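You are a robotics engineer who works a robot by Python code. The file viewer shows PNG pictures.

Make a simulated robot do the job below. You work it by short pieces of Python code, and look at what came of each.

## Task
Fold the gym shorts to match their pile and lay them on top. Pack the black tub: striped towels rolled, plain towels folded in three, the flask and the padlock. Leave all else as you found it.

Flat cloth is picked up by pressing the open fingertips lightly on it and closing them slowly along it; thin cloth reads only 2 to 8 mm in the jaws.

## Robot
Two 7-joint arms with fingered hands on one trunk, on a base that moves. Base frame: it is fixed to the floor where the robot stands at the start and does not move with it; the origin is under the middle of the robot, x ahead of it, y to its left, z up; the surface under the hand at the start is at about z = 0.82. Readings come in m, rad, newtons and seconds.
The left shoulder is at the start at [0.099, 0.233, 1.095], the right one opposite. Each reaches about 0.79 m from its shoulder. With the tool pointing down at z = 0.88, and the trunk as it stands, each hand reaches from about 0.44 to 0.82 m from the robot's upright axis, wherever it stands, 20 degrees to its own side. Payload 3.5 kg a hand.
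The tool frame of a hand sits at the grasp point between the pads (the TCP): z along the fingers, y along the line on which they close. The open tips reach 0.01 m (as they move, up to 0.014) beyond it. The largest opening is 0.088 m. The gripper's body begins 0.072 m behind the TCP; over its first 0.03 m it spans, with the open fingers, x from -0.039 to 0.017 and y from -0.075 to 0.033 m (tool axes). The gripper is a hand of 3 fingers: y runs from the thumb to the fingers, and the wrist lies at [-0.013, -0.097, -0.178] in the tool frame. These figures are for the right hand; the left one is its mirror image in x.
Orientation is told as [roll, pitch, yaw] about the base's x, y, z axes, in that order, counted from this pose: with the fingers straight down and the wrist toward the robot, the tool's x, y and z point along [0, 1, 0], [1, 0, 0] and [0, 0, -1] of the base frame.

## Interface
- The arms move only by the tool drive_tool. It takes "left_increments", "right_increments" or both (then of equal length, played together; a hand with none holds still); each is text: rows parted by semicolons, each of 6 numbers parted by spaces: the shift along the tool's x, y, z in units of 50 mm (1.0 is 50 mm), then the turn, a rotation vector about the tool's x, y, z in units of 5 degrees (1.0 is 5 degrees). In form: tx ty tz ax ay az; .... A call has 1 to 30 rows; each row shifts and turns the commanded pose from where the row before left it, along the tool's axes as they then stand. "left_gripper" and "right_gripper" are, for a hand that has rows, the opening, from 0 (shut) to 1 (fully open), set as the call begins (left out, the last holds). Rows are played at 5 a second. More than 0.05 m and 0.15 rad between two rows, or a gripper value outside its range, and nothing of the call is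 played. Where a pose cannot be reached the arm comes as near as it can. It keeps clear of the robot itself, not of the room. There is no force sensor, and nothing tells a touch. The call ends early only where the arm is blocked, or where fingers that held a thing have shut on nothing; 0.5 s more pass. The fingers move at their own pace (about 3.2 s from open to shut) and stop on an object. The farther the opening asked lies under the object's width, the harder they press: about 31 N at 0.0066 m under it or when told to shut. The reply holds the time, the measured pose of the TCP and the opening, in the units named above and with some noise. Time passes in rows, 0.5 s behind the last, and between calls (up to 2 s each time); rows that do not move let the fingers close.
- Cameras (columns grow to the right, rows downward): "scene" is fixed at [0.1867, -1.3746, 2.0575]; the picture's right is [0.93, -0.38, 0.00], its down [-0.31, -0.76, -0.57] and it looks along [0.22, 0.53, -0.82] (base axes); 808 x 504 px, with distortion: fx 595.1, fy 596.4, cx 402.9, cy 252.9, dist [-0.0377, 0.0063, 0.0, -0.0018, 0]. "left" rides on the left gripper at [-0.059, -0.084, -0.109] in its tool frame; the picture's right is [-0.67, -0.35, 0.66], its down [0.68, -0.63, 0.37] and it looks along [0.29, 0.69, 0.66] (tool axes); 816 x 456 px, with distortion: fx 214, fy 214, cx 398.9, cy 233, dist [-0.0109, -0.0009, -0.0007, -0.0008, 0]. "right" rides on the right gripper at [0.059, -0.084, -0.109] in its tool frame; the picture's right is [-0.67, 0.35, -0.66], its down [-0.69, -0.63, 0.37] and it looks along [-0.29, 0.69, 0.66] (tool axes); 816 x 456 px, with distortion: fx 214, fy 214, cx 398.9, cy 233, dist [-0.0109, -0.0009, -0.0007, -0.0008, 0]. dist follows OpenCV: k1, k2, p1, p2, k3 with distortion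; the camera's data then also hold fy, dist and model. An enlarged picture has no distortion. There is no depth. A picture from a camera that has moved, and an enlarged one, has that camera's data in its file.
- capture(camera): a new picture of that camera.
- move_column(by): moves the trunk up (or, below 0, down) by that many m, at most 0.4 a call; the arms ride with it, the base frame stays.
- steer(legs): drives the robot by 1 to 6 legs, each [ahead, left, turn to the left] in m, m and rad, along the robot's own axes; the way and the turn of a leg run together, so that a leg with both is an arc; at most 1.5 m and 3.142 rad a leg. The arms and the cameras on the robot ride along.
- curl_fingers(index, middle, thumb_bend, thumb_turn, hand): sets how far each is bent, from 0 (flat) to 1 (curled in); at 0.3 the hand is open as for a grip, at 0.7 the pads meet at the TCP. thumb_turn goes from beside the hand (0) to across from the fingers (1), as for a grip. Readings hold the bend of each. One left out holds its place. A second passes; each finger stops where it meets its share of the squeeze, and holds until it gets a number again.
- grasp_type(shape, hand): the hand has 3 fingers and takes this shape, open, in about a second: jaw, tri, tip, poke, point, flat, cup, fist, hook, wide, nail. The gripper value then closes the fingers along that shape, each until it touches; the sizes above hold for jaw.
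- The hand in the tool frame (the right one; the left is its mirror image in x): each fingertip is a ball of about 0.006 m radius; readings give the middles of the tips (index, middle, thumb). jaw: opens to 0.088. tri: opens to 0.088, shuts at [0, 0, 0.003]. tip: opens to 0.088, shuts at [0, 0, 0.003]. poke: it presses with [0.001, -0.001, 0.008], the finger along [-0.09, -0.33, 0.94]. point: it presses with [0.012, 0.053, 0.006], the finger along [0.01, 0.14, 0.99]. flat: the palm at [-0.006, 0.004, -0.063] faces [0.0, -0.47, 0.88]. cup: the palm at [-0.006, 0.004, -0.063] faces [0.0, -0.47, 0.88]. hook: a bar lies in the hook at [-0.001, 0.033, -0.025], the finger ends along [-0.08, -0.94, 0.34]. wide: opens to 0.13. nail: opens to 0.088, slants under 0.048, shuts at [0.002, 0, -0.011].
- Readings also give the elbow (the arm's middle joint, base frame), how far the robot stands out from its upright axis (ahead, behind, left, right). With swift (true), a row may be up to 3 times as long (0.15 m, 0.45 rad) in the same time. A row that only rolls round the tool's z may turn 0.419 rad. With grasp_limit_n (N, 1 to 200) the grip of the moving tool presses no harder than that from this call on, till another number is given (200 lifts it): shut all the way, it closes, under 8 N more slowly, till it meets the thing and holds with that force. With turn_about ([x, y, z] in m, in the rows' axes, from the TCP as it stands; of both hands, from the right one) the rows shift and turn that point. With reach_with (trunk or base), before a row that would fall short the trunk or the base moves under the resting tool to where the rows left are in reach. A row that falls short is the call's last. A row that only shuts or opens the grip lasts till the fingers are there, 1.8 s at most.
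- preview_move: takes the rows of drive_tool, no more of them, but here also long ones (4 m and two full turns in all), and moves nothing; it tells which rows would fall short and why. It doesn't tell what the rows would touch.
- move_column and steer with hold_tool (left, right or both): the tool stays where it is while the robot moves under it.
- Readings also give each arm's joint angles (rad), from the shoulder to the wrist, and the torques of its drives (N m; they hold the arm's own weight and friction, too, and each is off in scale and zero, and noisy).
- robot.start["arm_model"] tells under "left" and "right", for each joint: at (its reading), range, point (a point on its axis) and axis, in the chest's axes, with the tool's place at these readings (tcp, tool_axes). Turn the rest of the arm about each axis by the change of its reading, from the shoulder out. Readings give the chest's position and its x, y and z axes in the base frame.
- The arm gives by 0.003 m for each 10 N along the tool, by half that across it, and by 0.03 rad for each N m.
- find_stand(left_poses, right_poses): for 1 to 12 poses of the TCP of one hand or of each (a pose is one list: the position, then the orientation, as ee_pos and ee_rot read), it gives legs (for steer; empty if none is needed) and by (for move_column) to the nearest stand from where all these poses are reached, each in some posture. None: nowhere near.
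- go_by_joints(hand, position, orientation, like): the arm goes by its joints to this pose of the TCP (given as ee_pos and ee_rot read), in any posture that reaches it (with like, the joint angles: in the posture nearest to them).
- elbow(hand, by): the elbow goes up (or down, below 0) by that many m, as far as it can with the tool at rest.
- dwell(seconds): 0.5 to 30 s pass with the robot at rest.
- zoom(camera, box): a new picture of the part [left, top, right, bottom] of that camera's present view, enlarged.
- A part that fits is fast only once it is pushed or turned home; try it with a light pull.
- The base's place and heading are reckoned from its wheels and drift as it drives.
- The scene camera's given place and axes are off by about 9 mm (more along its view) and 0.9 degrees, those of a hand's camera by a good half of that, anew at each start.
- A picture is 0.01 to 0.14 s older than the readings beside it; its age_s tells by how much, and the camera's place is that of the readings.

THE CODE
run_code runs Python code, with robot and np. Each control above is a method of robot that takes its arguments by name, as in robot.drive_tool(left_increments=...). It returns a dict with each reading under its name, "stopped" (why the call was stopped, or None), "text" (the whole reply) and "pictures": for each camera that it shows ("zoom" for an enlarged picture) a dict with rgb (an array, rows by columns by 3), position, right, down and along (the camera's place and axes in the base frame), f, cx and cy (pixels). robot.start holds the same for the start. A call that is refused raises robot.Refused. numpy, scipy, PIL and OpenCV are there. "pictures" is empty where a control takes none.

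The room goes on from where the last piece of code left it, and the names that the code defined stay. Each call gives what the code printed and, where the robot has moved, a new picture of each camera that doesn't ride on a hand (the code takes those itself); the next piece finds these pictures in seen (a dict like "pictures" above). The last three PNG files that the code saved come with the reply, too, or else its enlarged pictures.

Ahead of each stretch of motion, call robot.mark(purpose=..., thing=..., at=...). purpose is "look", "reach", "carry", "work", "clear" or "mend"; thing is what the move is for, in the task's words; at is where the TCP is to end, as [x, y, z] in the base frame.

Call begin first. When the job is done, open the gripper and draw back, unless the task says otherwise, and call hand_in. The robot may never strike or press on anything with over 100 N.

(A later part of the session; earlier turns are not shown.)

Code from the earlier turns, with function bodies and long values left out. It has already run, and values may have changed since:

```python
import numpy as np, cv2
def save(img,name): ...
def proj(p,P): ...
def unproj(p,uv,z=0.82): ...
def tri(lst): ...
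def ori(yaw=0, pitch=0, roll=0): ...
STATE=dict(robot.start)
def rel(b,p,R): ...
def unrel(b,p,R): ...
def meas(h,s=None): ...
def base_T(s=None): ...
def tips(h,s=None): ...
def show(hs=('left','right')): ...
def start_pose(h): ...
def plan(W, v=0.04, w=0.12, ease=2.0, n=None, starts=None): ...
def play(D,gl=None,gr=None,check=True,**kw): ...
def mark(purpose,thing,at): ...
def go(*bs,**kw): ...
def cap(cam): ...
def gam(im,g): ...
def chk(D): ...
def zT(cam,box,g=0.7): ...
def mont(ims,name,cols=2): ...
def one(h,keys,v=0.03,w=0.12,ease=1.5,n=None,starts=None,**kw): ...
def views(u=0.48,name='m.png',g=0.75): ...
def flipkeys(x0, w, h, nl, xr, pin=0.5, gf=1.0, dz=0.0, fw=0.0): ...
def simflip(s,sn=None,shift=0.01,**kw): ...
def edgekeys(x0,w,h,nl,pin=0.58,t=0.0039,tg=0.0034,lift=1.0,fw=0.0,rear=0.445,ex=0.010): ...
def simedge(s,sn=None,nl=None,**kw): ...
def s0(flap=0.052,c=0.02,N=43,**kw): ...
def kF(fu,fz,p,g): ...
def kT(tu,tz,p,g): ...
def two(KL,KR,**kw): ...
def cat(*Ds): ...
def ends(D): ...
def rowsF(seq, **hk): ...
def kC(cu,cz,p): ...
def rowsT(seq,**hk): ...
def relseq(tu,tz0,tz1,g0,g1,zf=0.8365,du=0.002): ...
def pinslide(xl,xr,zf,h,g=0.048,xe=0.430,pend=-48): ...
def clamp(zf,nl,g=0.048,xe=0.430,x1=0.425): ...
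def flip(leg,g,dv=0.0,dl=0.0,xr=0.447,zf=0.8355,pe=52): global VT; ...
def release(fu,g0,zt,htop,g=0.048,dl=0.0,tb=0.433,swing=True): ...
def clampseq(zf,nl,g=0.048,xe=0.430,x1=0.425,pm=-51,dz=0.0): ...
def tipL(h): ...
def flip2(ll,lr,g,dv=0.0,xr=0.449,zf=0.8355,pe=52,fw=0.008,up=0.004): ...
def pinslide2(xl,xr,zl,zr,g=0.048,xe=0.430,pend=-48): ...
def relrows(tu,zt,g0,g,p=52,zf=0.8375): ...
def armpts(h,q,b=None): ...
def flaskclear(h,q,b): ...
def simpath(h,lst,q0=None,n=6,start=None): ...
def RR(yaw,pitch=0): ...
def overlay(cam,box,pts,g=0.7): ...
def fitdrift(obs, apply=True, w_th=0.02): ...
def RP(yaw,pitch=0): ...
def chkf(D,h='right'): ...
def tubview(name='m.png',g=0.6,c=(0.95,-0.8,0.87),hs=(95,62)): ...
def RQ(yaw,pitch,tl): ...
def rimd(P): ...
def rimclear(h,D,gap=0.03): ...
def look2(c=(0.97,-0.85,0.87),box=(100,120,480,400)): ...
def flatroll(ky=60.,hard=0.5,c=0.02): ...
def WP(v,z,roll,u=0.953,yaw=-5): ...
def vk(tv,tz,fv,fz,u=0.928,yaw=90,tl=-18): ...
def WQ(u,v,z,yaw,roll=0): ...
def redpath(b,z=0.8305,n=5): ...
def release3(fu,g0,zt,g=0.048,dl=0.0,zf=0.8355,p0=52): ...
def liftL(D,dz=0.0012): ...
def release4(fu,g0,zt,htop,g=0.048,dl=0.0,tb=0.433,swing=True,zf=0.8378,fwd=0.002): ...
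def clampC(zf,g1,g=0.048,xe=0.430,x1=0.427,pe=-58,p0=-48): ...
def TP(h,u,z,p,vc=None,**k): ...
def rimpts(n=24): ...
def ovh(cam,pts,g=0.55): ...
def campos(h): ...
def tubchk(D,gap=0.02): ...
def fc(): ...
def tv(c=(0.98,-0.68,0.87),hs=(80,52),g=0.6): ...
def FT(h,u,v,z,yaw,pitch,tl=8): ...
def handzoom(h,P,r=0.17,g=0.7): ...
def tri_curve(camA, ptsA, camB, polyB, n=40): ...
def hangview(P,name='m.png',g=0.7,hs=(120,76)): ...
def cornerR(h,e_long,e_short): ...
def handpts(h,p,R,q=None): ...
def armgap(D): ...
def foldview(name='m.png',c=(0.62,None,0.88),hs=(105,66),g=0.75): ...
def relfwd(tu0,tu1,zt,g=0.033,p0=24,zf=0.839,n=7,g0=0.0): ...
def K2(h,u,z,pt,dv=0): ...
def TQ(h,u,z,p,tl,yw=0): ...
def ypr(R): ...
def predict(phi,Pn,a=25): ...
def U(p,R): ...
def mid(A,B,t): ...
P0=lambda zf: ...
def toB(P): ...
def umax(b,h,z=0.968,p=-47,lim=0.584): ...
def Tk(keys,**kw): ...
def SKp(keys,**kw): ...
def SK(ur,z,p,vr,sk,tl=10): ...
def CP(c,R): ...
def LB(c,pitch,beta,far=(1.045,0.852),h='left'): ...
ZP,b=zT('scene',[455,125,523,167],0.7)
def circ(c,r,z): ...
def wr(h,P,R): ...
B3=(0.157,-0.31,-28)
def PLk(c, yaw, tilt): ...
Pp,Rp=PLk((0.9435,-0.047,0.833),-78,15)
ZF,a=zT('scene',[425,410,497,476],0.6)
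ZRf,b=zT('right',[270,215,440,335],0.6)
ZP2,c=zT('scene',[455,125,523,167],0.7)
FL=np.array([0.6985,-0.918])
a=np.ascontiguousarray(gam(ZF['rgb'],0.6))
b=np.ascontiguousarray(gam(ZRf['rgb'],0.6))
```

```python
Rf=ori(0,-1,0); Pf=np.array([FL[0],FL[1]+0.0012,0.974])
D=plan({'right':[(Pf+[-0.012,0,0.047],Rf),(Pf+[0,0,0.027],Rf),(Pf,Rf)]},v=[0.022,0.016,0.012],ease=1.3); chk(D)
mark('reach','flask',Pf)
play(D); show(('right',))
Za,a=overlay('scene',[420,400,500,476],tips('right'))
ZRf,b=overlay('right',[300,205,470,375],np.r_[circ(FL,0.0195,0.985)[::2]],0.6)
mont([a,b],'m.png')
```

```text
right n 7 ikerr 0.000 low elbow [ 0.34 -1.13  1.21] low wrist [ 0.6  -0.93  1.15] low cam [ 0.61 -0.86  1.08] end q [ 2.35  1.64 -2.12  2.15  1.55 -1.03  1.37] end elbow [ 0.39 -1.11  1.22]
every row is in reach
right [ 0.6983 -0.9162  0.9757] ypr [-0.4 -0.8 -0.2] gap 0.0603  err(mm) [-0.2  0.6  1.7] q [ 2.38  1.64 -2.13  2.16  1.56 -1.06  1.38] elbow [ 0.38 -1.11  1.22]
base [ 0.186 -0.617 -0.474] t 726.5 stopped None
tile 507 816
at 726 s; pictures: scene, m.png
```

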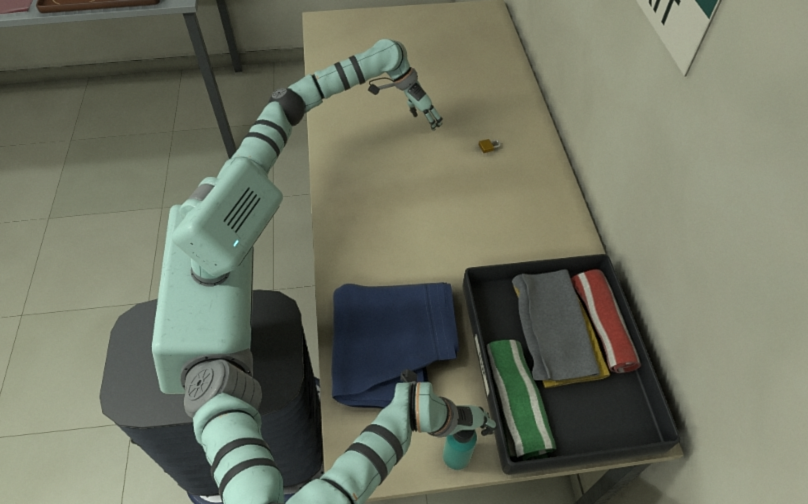

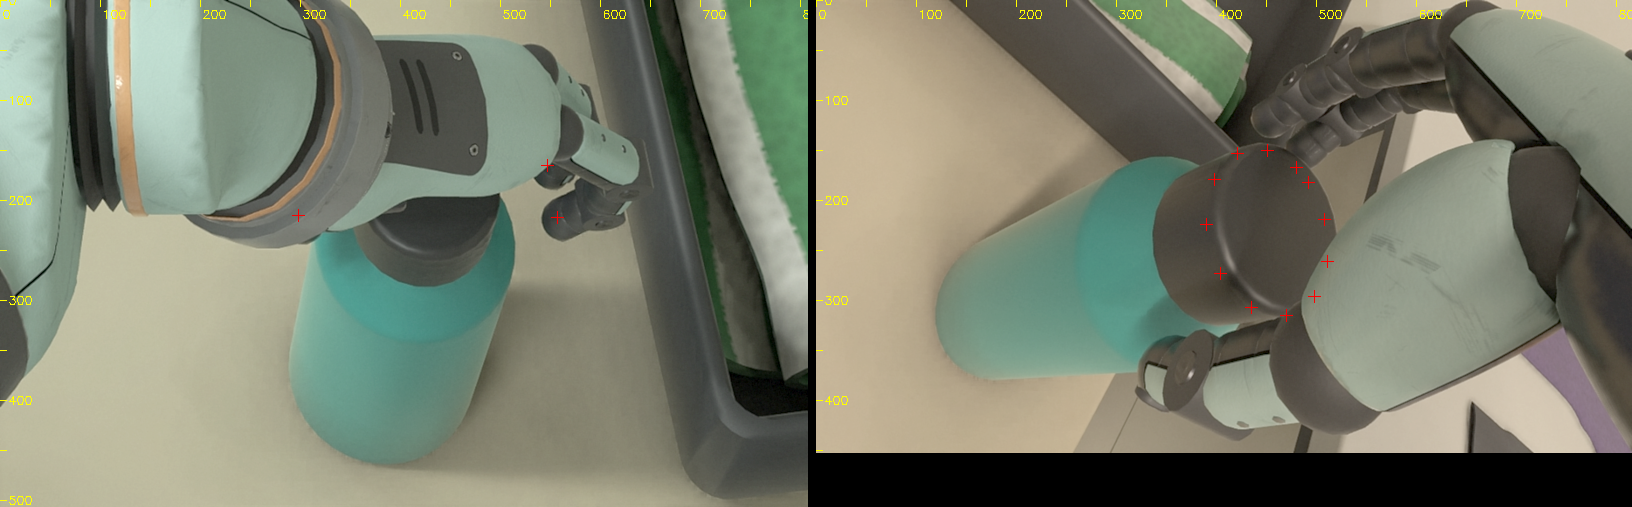

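```python
play({'right':[start_pose('right')]},gr=0,grasp_limit_n=25); show(('right',))
print(np.round(STATE['right_fingertips'],4),STATE['right_joint torques'])
Pd=np.array([0.930,-0.884,0.9805])
D=plan({'right':[(Pf+[0.002,0,0.04],Rf),(Pf+[0.03,0.004,0.092],Rf),((0.80,-0.902,1.078),Rf),((0.905,-0.888,1.066),Rf),(Pd+[0.005,0,0.05],Rf),(Pd+[0.001,0,0.012],Rf)]},v=[0.015,0.026,0.032,0.03,0.02,0.013],ease=2.0); chk(D)
print([(round(p[0],3),round(p[2]-0.154,3)) for p,R in D['right']])
Za,a=overlay('scene',[420,400,500,476],tips('right'))
ZRf,b=zT('right',[300,205,470,375],0.6)
mont([a,b],'m.png')
```

```text
right [ 0.6984 -0.9161  0.9758] ypr [-0.4 -0.8 -0.2] gap 0.0296  err(mm) [-0.1  0.7  1.8] q [ 2.38  1.64 -2.13  2.16  1.57 -1.06  1.38] elbow [ 0.38 -1.11  1.22]
base [ 0.186 -0.617 -0.474] t 728.6 stopped None
[[ 0.0061  0.0196  0.003 ]
 [-0.0095  0.0198  0.0037]
 [ 0.     -0.0249  0.0023]] [8.93, -2.46, 5.18, -2.94, -0.26, 0.03, 0.08]
right n 19 ikerr 0.000 low elbow [ 0.55 -0.96  1.19] low wrist [ 0.6  -0.93  1.15] low cam [ 0.61 -0.86  1.08] end q [ 2.03  0.89 -1.92  0.91  2.14 -0.96  0.68] end elbow [ 0.55 -0.96  1.19]
every row is in reach
[(np.float64(0.699), np.float64(0.823)), (np.float64(0.699), np.float64(0.832)), (np.float64(0.7), np.float64(0.846)), (np.float64(0.701), np.float64(0.863)), (np.float64(0.709), np.float64(0.888)), (np.float64(0.725), np.float64(0.909)), (np.float64(0.747), np.float64(0.918)), (np.float64(0.779), np.float64(0.923)), (np.float64(0.81), np.float64(0.924)), (np.float64(0.841), np.float64(0.922)), (np.float64(0.872), np.float64(0.919)), (np.float64(0.897), np.float64(0.914)), (np.float64(0.915), np.float64(0.907)), (np.float64(0.93), np.float64(0.891)), (np.float64(0.935), np.float64(0.875)), (np.float64(0.935), np.float64(0.862)),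 (np.float64(0.934), np.float64(0.85)), (np.float64(0.932), np.float64(0.841)), (np.float64(0.931), np.float64(0.838))]
tile 507 816
at 729 s; pictures: scene, m.png
```

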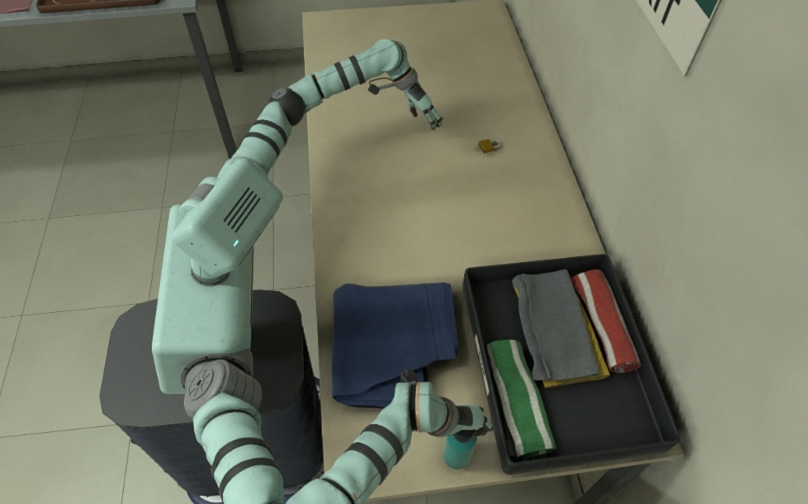

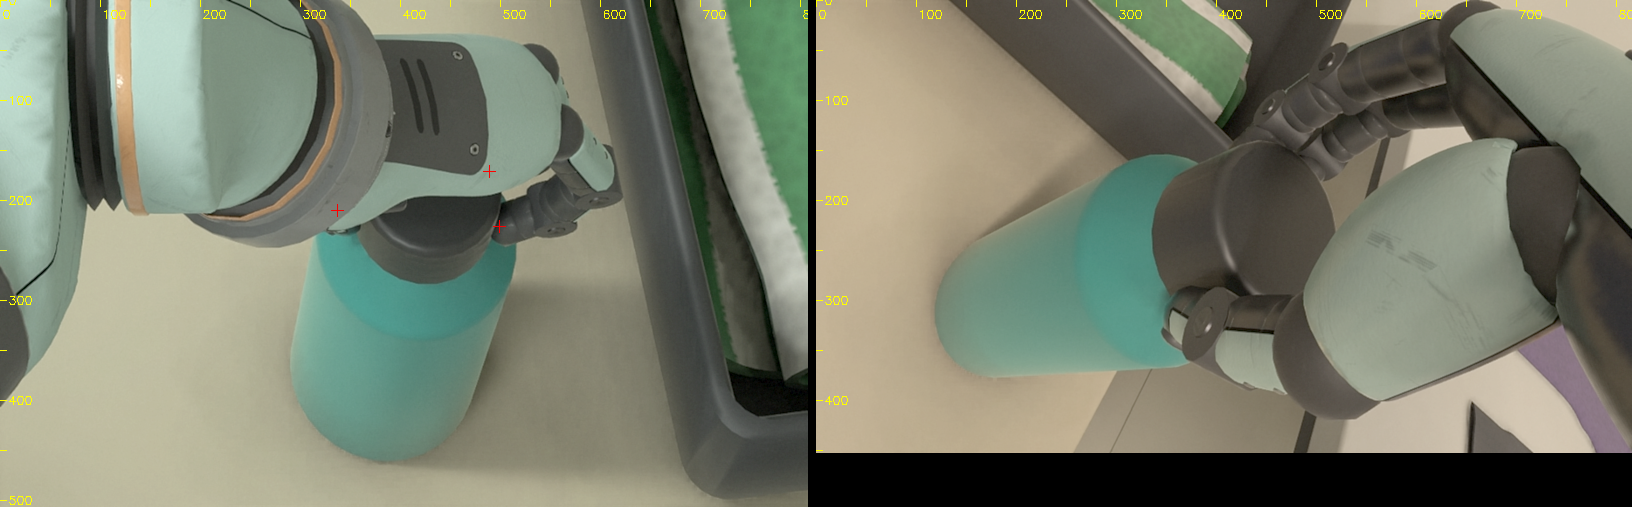

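```python
mark('carry','flask',Pd)
play(plan({'right':[(Pf+[0,0,0.022],Rf)]},v=0.012,ease=1.0)); show(('right',)); print(STATE['right_joint torques'])
ZRg,b=zT('right',[300,205,470,375],0.6); Za,a=zT('scene',[420,400,500,476],0.6)
mont([a,b],'m.png')
```

```text
right [ 0.6986 -0.9158  0.998 ] ypr [-0.4 -0.8 -0.2] gap 0.0281  err(mm) [0.1 1.  2. ] q [ 2.42  1.65 -2.11  2.15  1.66 -1.11  1.35] elbow [ 0.38 -1.11  1.23]
base [ 0.186 -0.617 -0.474] t 729.6 stopped None
[10.44, -1.89, 6.66, -3.15, -0.47, 0.21, 0.15]
tile 507 816
at 730 s; pictures: scene, m.png
```

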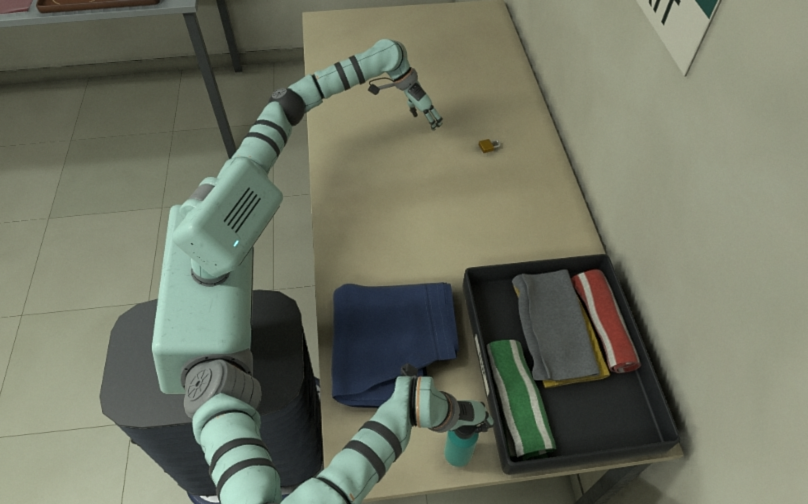

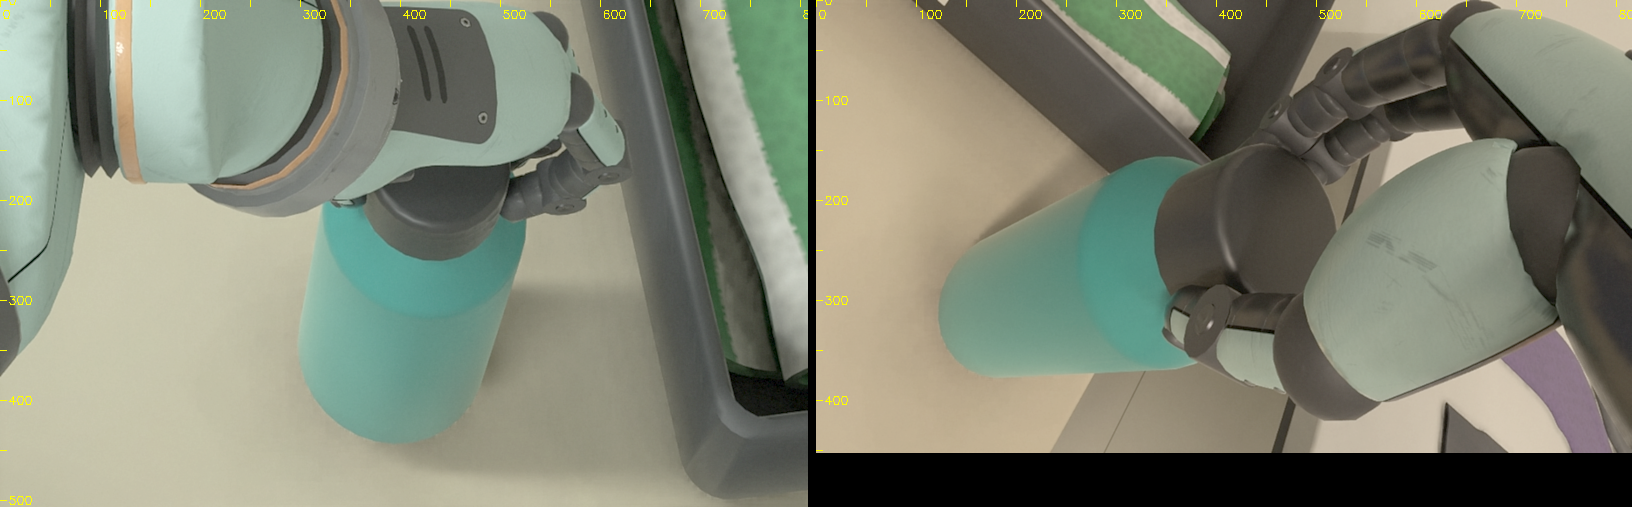

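```python
Pd=np.array([0.931,-0.884,0.9825])
D=plan({'right':[(Pf+[0.006,0.001,0.06],Rf),(Pf+[0.035,0.004,0.094],Rf),((0.80,-0.902,1.078),Rf),((0.905,-0.888,1.066),Rf),(Pd+[0.005,0,0.048],Rf),(Pd+[0.002,0,0.012],Rf),(Pd,Rf)]},v=[0.02,0.026,0.03,0.03,0.02,0.014,0.006],ease=2.0); chk(D)
play(D); show(('right',)); print(STATE['right_joint torques'])
ZRg,b=zT('right',[270,185,490,385],0.6); Za,a=zT('scene',[530,370,630,460],0.6)
mont([a,b],'m.png')
```

```text
right n 19 ikerr 0.000 low elbow [ 0.55 -0.96  1.19] low wrist [ 0.83 -0.9   1.16] low cam [ 0.85 -0.82  1.09] end q [ 2.02  0.9  -1.92  0.92  2.11 -0.93  0.69] end elbow [ 0.55 -0.96  1.19]
every row is in reach
right [ 0.9316 -0.8836  0.9837] ypr [-0.3 -0.7 -0.2] gap 0.0267  err(mm) [0.6 0.4 1.2] q [ 2.04  0.91 -1.93  0.95  2.1  -0.94  0.72] elbow [ 0.55 -0.97  1.19]
base [ 0.186 -0.617 -0.474] t 734.2 stopped None
[18.91, 4.01, 5.07, -4.48, -0.14, 0.53, 0.1]
tile 507 816
at 734 s; pictures: scene, m.png
```

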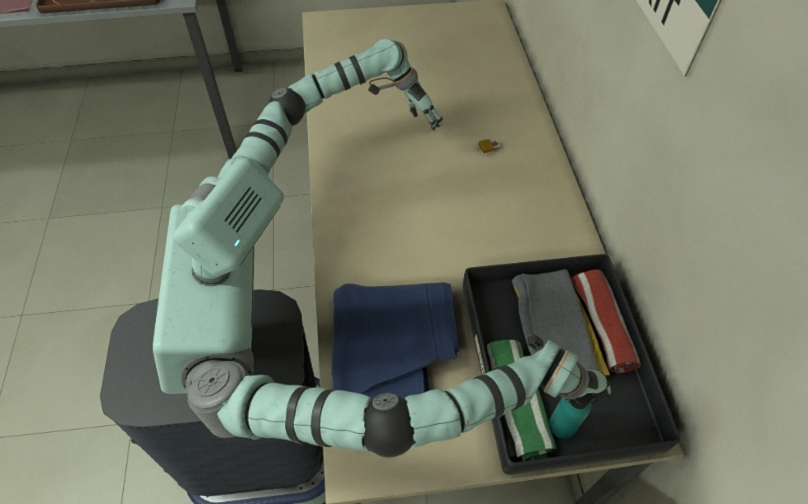

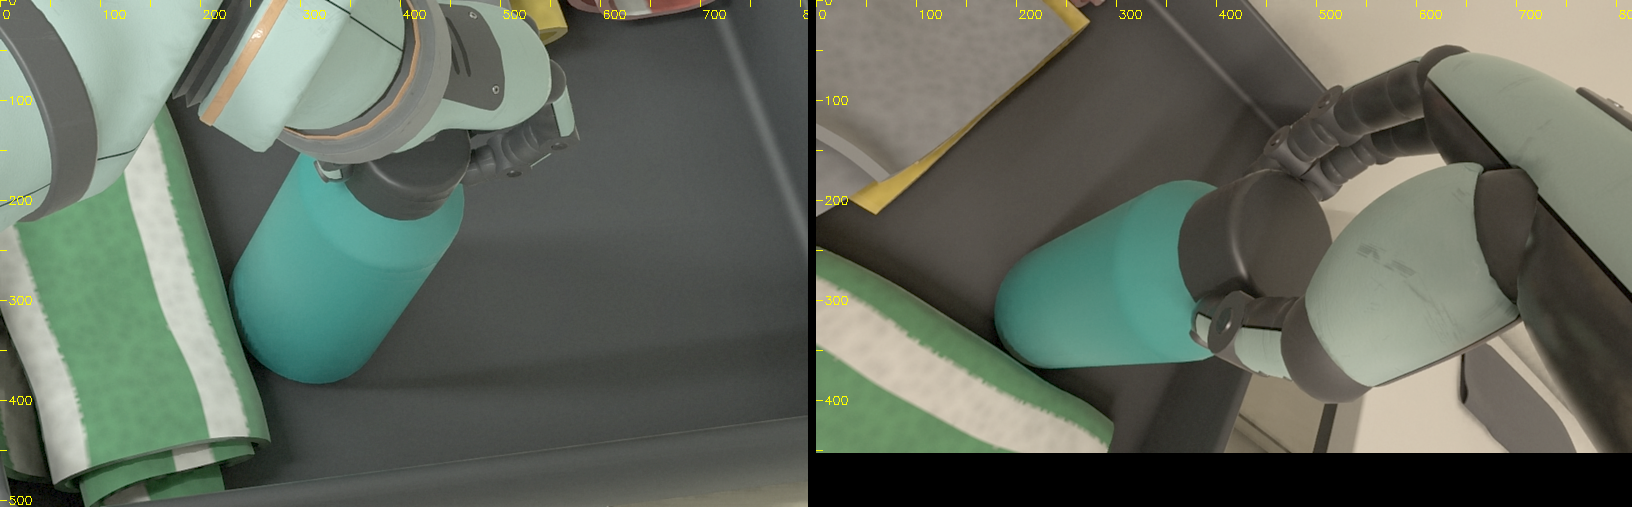

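```python
Pd2=Pd+[0,0,-0.0035]
play({'right':[(Pd+[0,0,-0.002],Rf),(Pd2,Rf)]}); show(('right',)); print(STATE['right_joint torques'])
mark('clear','flask',Pd2)
play({'right':[(Pd2,Rf)]},gr=0.062/0.088); show(('right',))
ZRg,b=zT('right',[270,185,490,385],0.6); Za,a=zT('scene',[530,370,630,460],0.6)
mont([a,b],'m.png')
```

```text
right [ 0.9308 -0.8833  0.9819] ypr [-0.3 -0.8 -0.1] gap 0.0267  err(mm) [-0.2  0.7  2.9] q [ 2.04  0.91 -1.93  0.96  2.09 -0.94  0.72] elbow [ 0.55 -0.97  1.19]
base [ 0.186 -0.617 -0.474] t 734.8 stopped None
[17.11, 3.46, 4.71, -4.19, -0.1, 0.47, 0.11]
right [ 0.9306 -0.8832  0.9803] ypr [-0.4 -0.7 -0.2] gap 0.0644  err(mm) [-0.4  0.8  1.3] q [ 2.03  0.91 -1.93  0.96  2.09 -0.94  0.72] elbow [ 0.55 -0.97  1.19]
base [ 0.186 -0.617 -0.474] t 736.2 stopped None
tile 507 816
at 736 s; pictures: scene, m.png
```

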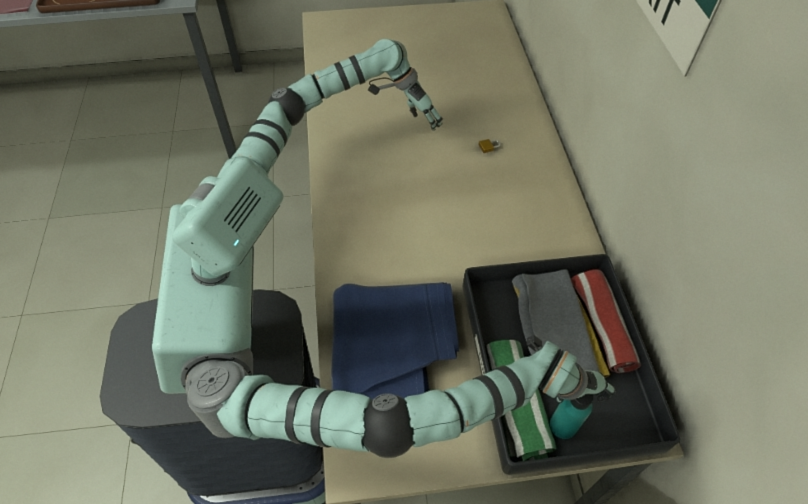

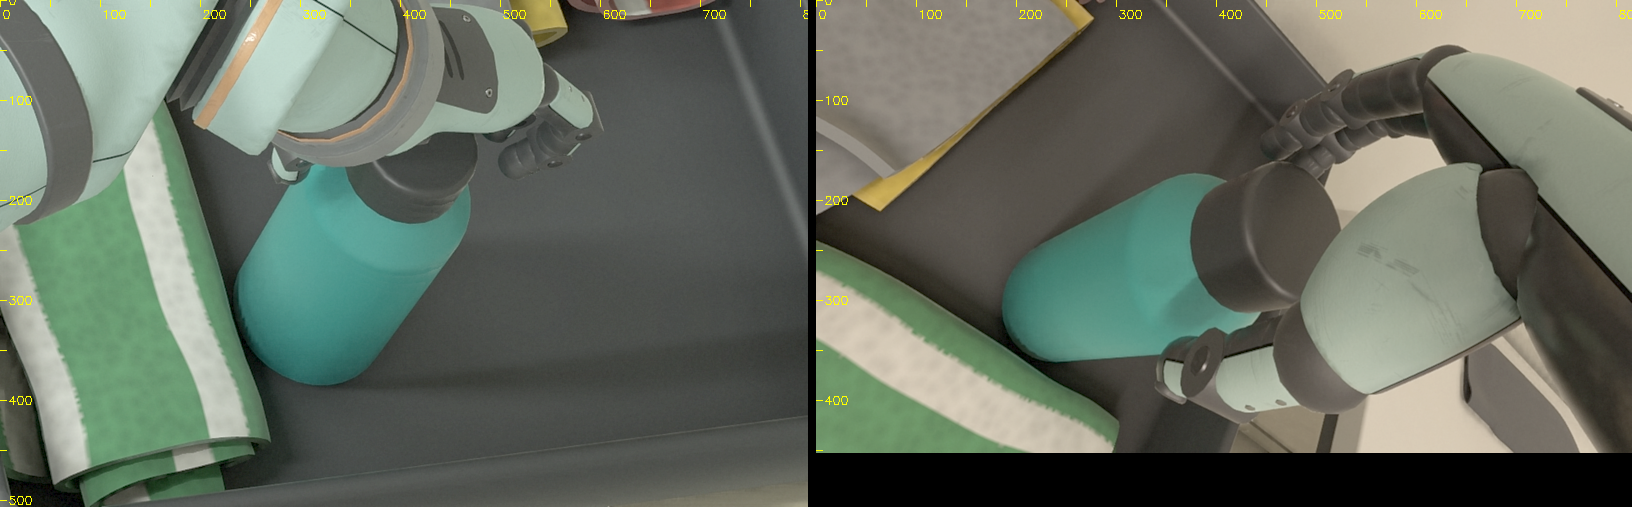

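```python
D=plan({'right':[(Pd2+[0.001,0,0.045],Rf),((0.90,-0.882,1.06),ori(0,-6,2)),((0.80,-0.875,1.065),ori(0,-14,6))]},v=[0.018,0.03,0.035],ease=1.6); chk(D)
mark('clear','flask',D['right'][-1][0])
play(D); show(('right',))
b0=base_T(); print(unrel(B3,*rel(b0,*meas('right')))[0].round(3),unrel(B3,*rel(b0,*meas('left')))[0].round(3))
ZP2,c=zT('scene',[455,125,523,167],0.7); Za,a=zT('scene',[530,370,630,460],0.6)
mont([a,c],'m.png')
```

```text
right n 9 ikerr 0.000 low elbow [ 0.55 -0.96  1.19] low wrist [ 0.83 -0.9   1.16] low cam [ 0.85 -0.82  1.09] end q [ 2.43  1.42 -2.1   1.85  1.55 -0.81  1.33] end elbow [ 0.43 -1.07  1.26]
every row is in reach
right [ 0.8005 -0.8741  1.0664] ypr [ -0.  -14.    5.7] gap 0.0632  err(mm) [0.5 0.9 1.4] q [ 2.41  1.43 -2.05  1.86  1.56 -0.86  1.34] elbow [ 0.43 -1.07  1.25]
base [ 0.186 -0.617 -0.475] t 739.1 stopped None
[ 0.583 -0.822  1.066] [ 0.916 -0.086  0.966]
tile 507 816
at 739 s; pictures: scene, m.png
```

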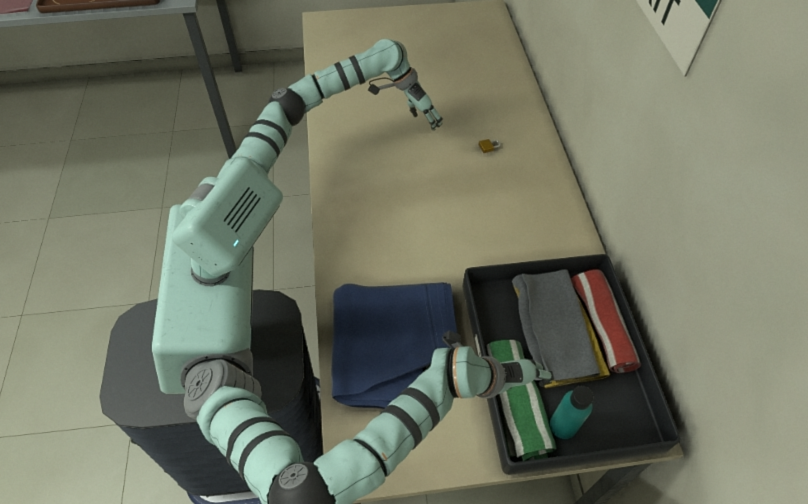

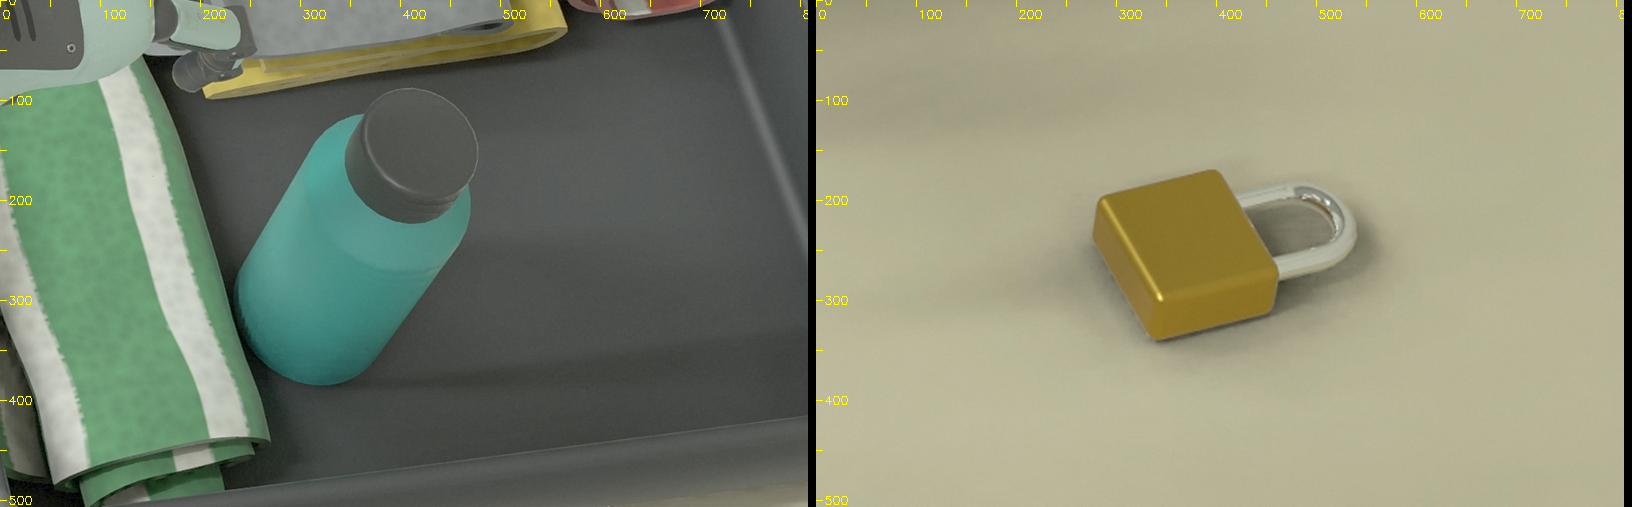

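```python
mark('reach','padlock',Pp)
go(B3); show()
p=cap('scene'); c=proj(p,meas('left')[0])[0]
Za,a=overlay('scene',[int(c[0]-45),int(c[1]-30),int(c[0]+45),int(c[1]+45)],tips('left'))
c=proj(p,meas('right')[0])[0]
Zb,b=overlay('scene',[int(c[0]-40),int(c[1]-28),int(c[0]+40),int(c[1]+22)],tips('right'))
Zc,c_=handzoom('left',(0.95,-0.047,0.83),r=0.05,g=0.7); c_=np.ascontiguousarray(c_)
top=np.array([[0.9306,-0.0683,0.836],[0.9615,-0.0612,0.836],[0.922,-0.032,0.836],[0.9537,-0.0253,0.836]])
for q in proj(Zc,top): cv2.drawMarker(c_,(int(q[0]),int(q[1])),(255,0,0),cv2.MARKER_CROSS,12,1)
mont([a,b,c_],'m.png')
```

```text
left [ 0.9175 -0.0773  0.966 ] ypr [-77.6  -0.1  15.1] gap 0.0551  q [ 0.89  1.49 -0.35  1.06  2.35 -1.55 -0.75] elbow [0.58 0.05 1.08]
right [ 0.5904 -0.8163  1.067 ] ypr [-27.1 -14.    5.7] gap 0.0632  q [ 2.41  1.43 -2.05  1.86  1.56 -0.86  1.34] elbow [ 0.17 -0.82  1.25]
base [  0.158  -0.314 -27.5  ] t 741.6 stopped None
tile 507 816
at 742 s; pictures: scene, m.png
```

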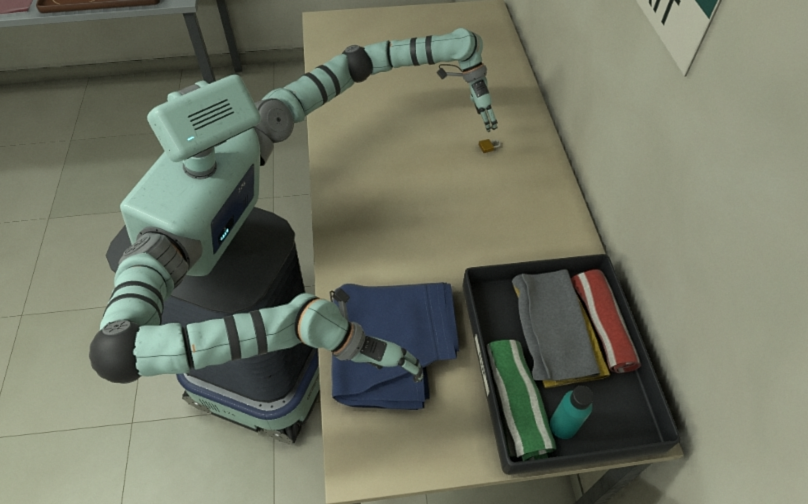

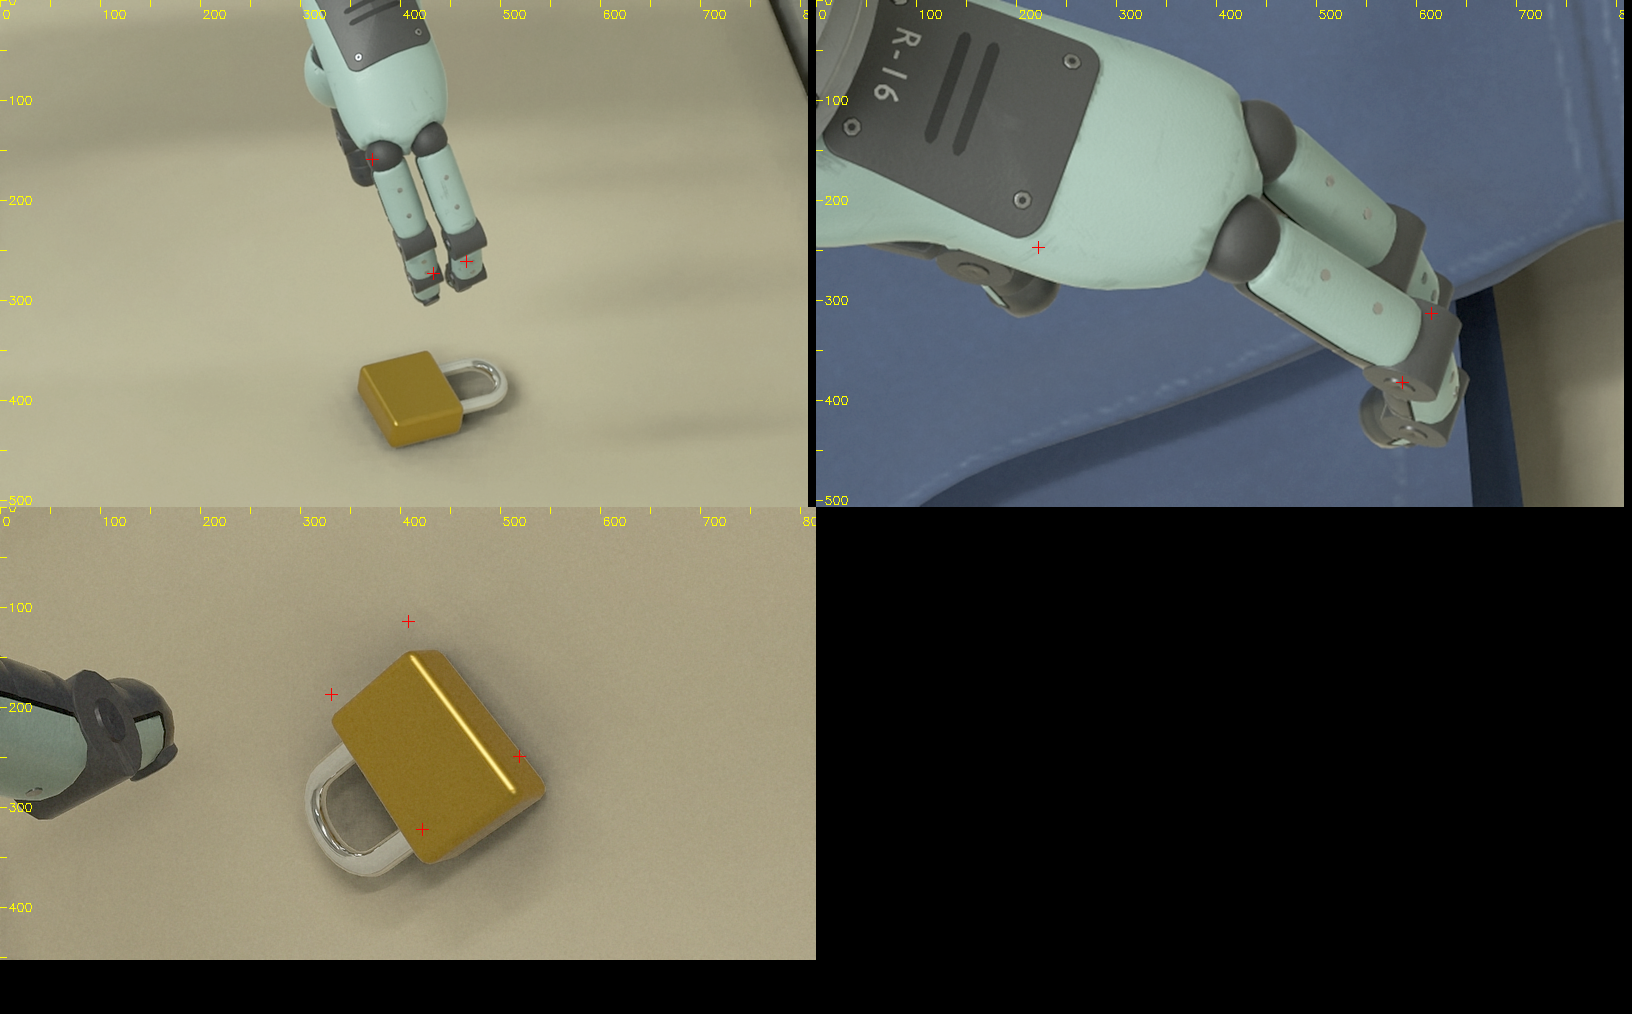

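```python
tl=tips('left'); tr=tips('right')
obs=[('rob',Za,(425,290),tl[0]),('rob',Za,(461,278),tl[1]),('rob',Zb,(572,420),tr[1]),('rob',Zb,(211,285),tr[2]),
     ('see',Zc,(409,143),top[0]),('see',Zc,(329,212),top[1]),('see',Zc,(520,288),top[2]),('see',Zc,(426,357),top[3])]
fitdrift(obs,w_th=0.05); show()
Zc,c_=handzoom('left',(0.95,-0.047,0.83),r=0.05,g=0.7); c_=np.ascontiguousarray(c_)
for q in proj(Zc,top): cv2.drawMarker(c_,(int(q[0]),int(q[1])),(255,0,0),cv2.MARKER_CROSS,12,1)
save(c_,'m.png')
ctr=top.mean(0); ax=(top[1]+top[3]-top[0]-top[2]); print(ctr.round(4),np.degrees(np.arctan2(ax[1],ax[0])).round(1),np.linalg.norm(ax)/2,np.linalg.norm(top[2]-top[0]))
Pp,Rp=PLk((0,0,0),-77.5,13); T=np.array(STATE['left_fingertips']); print((T@Rp.T).round(4))
```

```text
drift mm [-3.7 -7.4] deg 0.05 res mm [-1.6  0.8  0.3 -1.7  0.2 -0.5  0.3  0.2  0.1  0.  -0.4 -0.2 -0.6  0.2 -0.4 -1.2  0.1 -0.8  0.2 -0.5  0.1  0.2  0.6  0.1  0. ]
[-0.0204  0.0125  0.025 ] [  0.1545  -0.321  -27.4463]
left [ 0.9136 -0.084   0.966 ] ypr [-77.6  -0.1  15.1] gap 0.0551  q [ 0.89  1.49 -0.35  1.06  2.35 -1.55 -0.75] elbow [0.58 0.04 1.08]
right [ 0.5872 -0.8233  1.067 ] ypr [-27.  -14.    5.7] gap 0.0632  q [ 2.41  1.43 -2.05  1.86  1.56 -0.86  1.34] elbow [ 0.17 -0.83  1.25]
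base [  0.155  -0.321 -27.446] t 741.6 stopped None
[ 0.942  -0.0467  0.836 ] 12.4 0.03205152102475013 0.03730482542513768
[[ 0.0033 -0.034  -0.0035]
 [ 0.017  -0.0321 -0.0008]
 [-0.0076  0.0343 -0.0028]]
at 742 s; pictures: m.png
```

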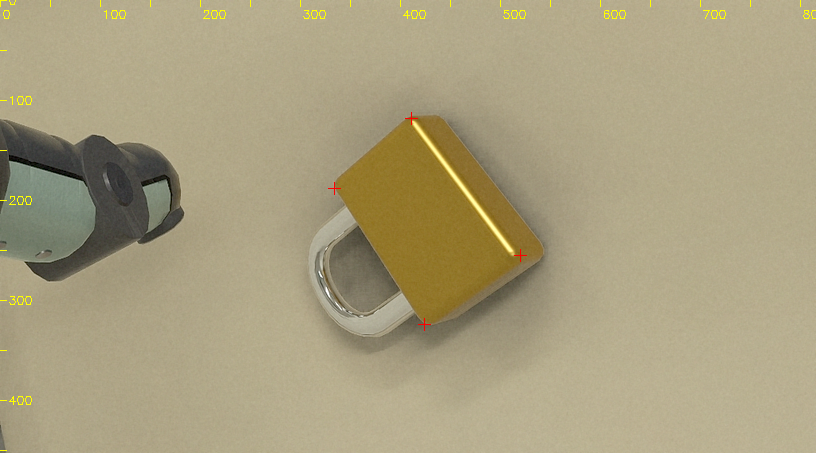

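```python
Pp,Rp=PLk((0.9415,-0.0468,0.8325),-77.6,13)
D=plan({'left':[(Pp+[-0.005,-0.003,0.045],Rp),(Pp+[-0.001,0,0.014],Rp),(Pp,Rp)]},v=[0.028,0.016,0.008],ease=1.4); chk(D)
mark('reach','padlock',Pp)
play(D); show(('left',)); print(tips('left').round(4))
Za,a=overlay('scene',[455,118,523,160],tips('left')); Zc,b=zT('left',[330,220,500,350],0.7)
mont([a,b],'m.png')
```

```text
left n 9 ikerr 0.000 low elbow [ 0.61 -0.01  1.02] low wrist [0.89 0.04 1.01] low cam [0.84 0.02 0.93] end q [ 0.97  1.21 -0.38  0.54  2.26 -1.54 -1.16] end elbow [ 0.61 -0.01  1.02]
every row is in reach
left [ 0.9409 -0.0477  0.8329] ypr [-77.8   0.1  13.3] gap 0.0551  err(mm) [-0.6 -0.9  0.4] q [ 0.93  1.22 -0.34  0.59  2.25 -1.54 -1.14] elbow [ 0.6  -0.    1.02]
base [  0.155  -0.321 -27.454] t 744.4 stopped None
[[ 0.944  -0.0817  0.8293]
 [ 0.9577 -0.0799  0.8321]
 [ 0.9335 -0.0134  0.8302]]
tile 507 816
at 744 s; pictures: scene, m.png
```

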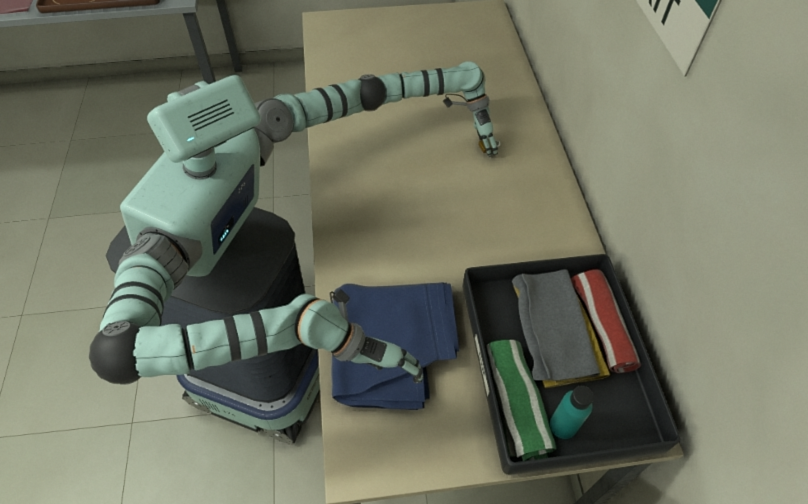

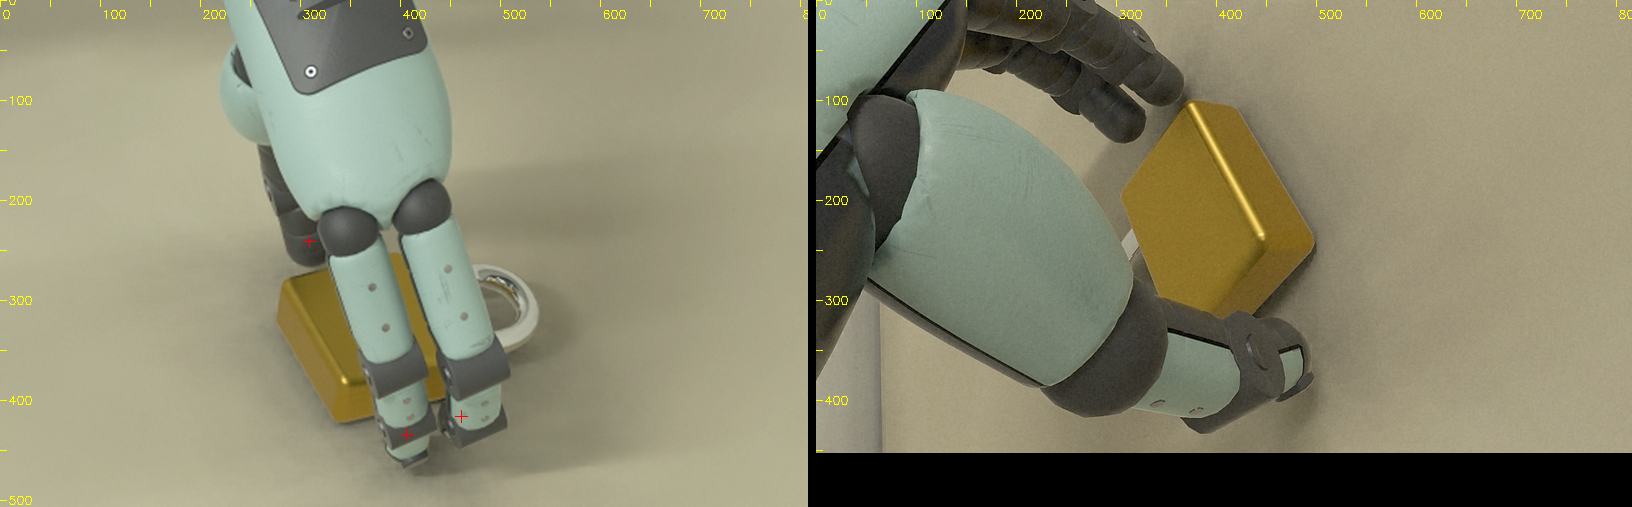

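```python
Pp2=Pp+[0,0,-0.001]
play({'left':[(Pp2,Rp),(Pp2,Rp),(Pp2,Rp),(Pp2,Rp)]},gl=0,grasp_limit_n=15); show(('left',)); print(tips('left').round(4)); zg_=meas('left')[0][2]
Zc,b=zT('left',[330,220,500,350],0.7); Za,a=zT('scene',[455,118,523,160],0.7)
mont([a,b],'m.png')
```

```text
left [ 0.9409 -0.0474  0.8326] ypr [-77.8   0.1  13.3] gap 0.0368  err(mm) [-0.6 -0.6  1.1] q [ 0.93  1.22 -0.34  0.58  2.25 -1.54 -1.14] elbow [ 0.61 -0.    1.02]
base [  0.155  -0.321 -27.454] t 745.7 stopped None
[[ 0.9411 -0.0707  0.8281]
 [ 0.9549 -0.068   0.8312]
 [ 0.9357 -0.0207  0.8303]]
tile 507 816
at 746 s; pictures: scene, m.png
```

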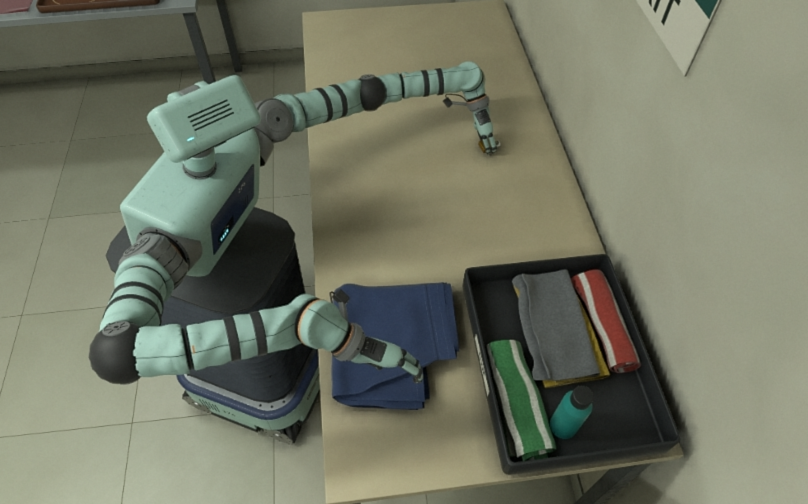

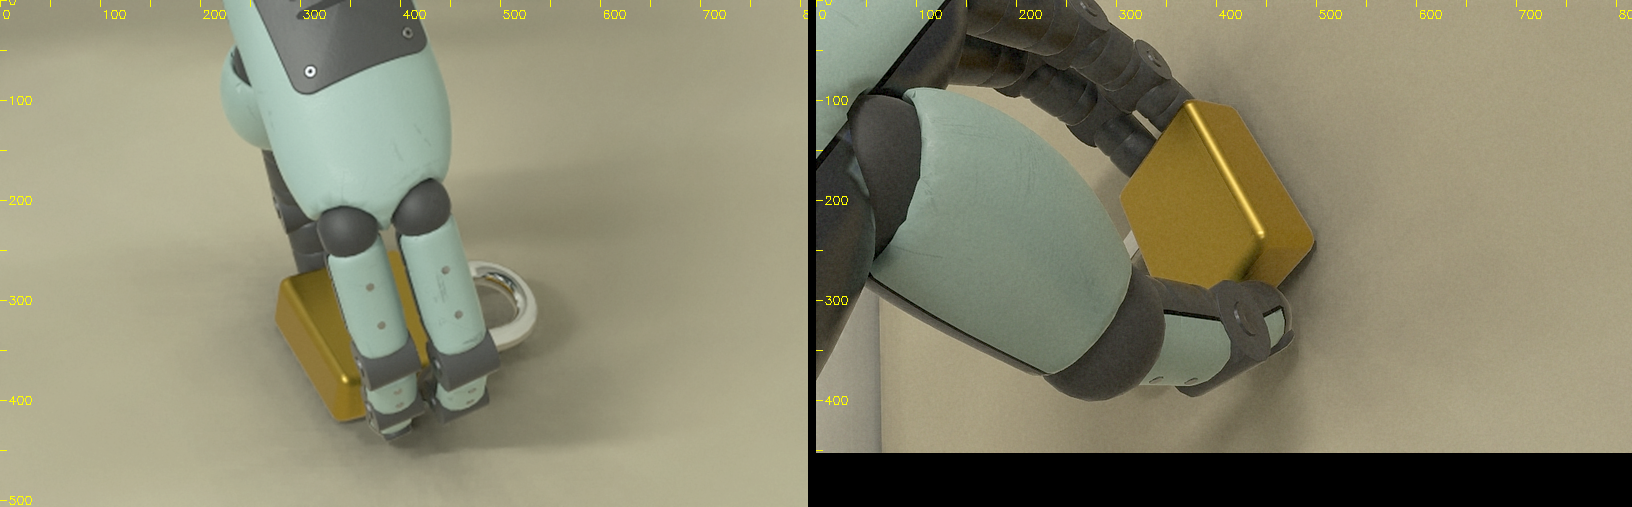

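```python
Pq=np.array([0.845,-0.60,0.8395])
D1=plan({'left':[(Pp2+[-0.002,-0.001,0.03],Rp)]},v=0.014,ease=1.0)
D2=plan({'left':[(Pp2+[-0.02,-0.05,0.10],Rp),((0.87,-0.35,0.96),Rp),((0.848,-0.55,0.95),Rp),(Pq+[0.001,0,0.06],Rp),(Pq+[0,0,0.014],Rp),(Pq,Rp)]},v=[0.028,0.044,0.042,0.026,0.018,0.007],ease=1.8,starts=ends(D1))
D=cat(D1,D2); chk(D); rimclear('left',D,0.055); armgap(D)
mark('carry','padlock',Pq)
play(D1); show(('left',))
Zc2,b=zT('left',[330,220,500,350],0.7); Za,a=zT('scene',[455,112,523,158],0.7)
mont([a,b],'m.png')
```

```text
left n 28 ikerr 0.000 low elbow [ 0.62 -0.29  1.02] low wrist [0.89 0.04 1.01] low cam [0.84 0.02 0.93] end q [ 1.51  0.39 -0.86  0.67  1.47 -1.07 -0.18] end elbow [ 0.62 -0.29  1.02]
every row is in reach
rim clearance cam,forearm,flange,fingers [0.039 0.083 0.021 0.023] [27 27 27 25]
gap between arms [0.67  0.673 0.676 0.677 0.68  0.688 0.694 0.697 0.687 0.652 0.612 0.569 0.527 0.489 0.454 0.415 0.377 0.344 0.319 0.304 0.294 0.287 0.29  0.296
 0.301 0.303 0.304 0.304]
left [ 0.939  -0.0485  0.8621] ypr [-77.6   0.1  13.3] gap 0.0339  err(mm) [-0.5 -0.7  0.6] q [ 0.92  1.27 -0.33  0.66  2.27 -1.58 -1.06] elbow [0.6  0.01 1.03]
base [  0.155  -0.321 -27.454] t 746.8 stopped None
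tile 507 816
at 747 s; pictures: scene, m.png
```

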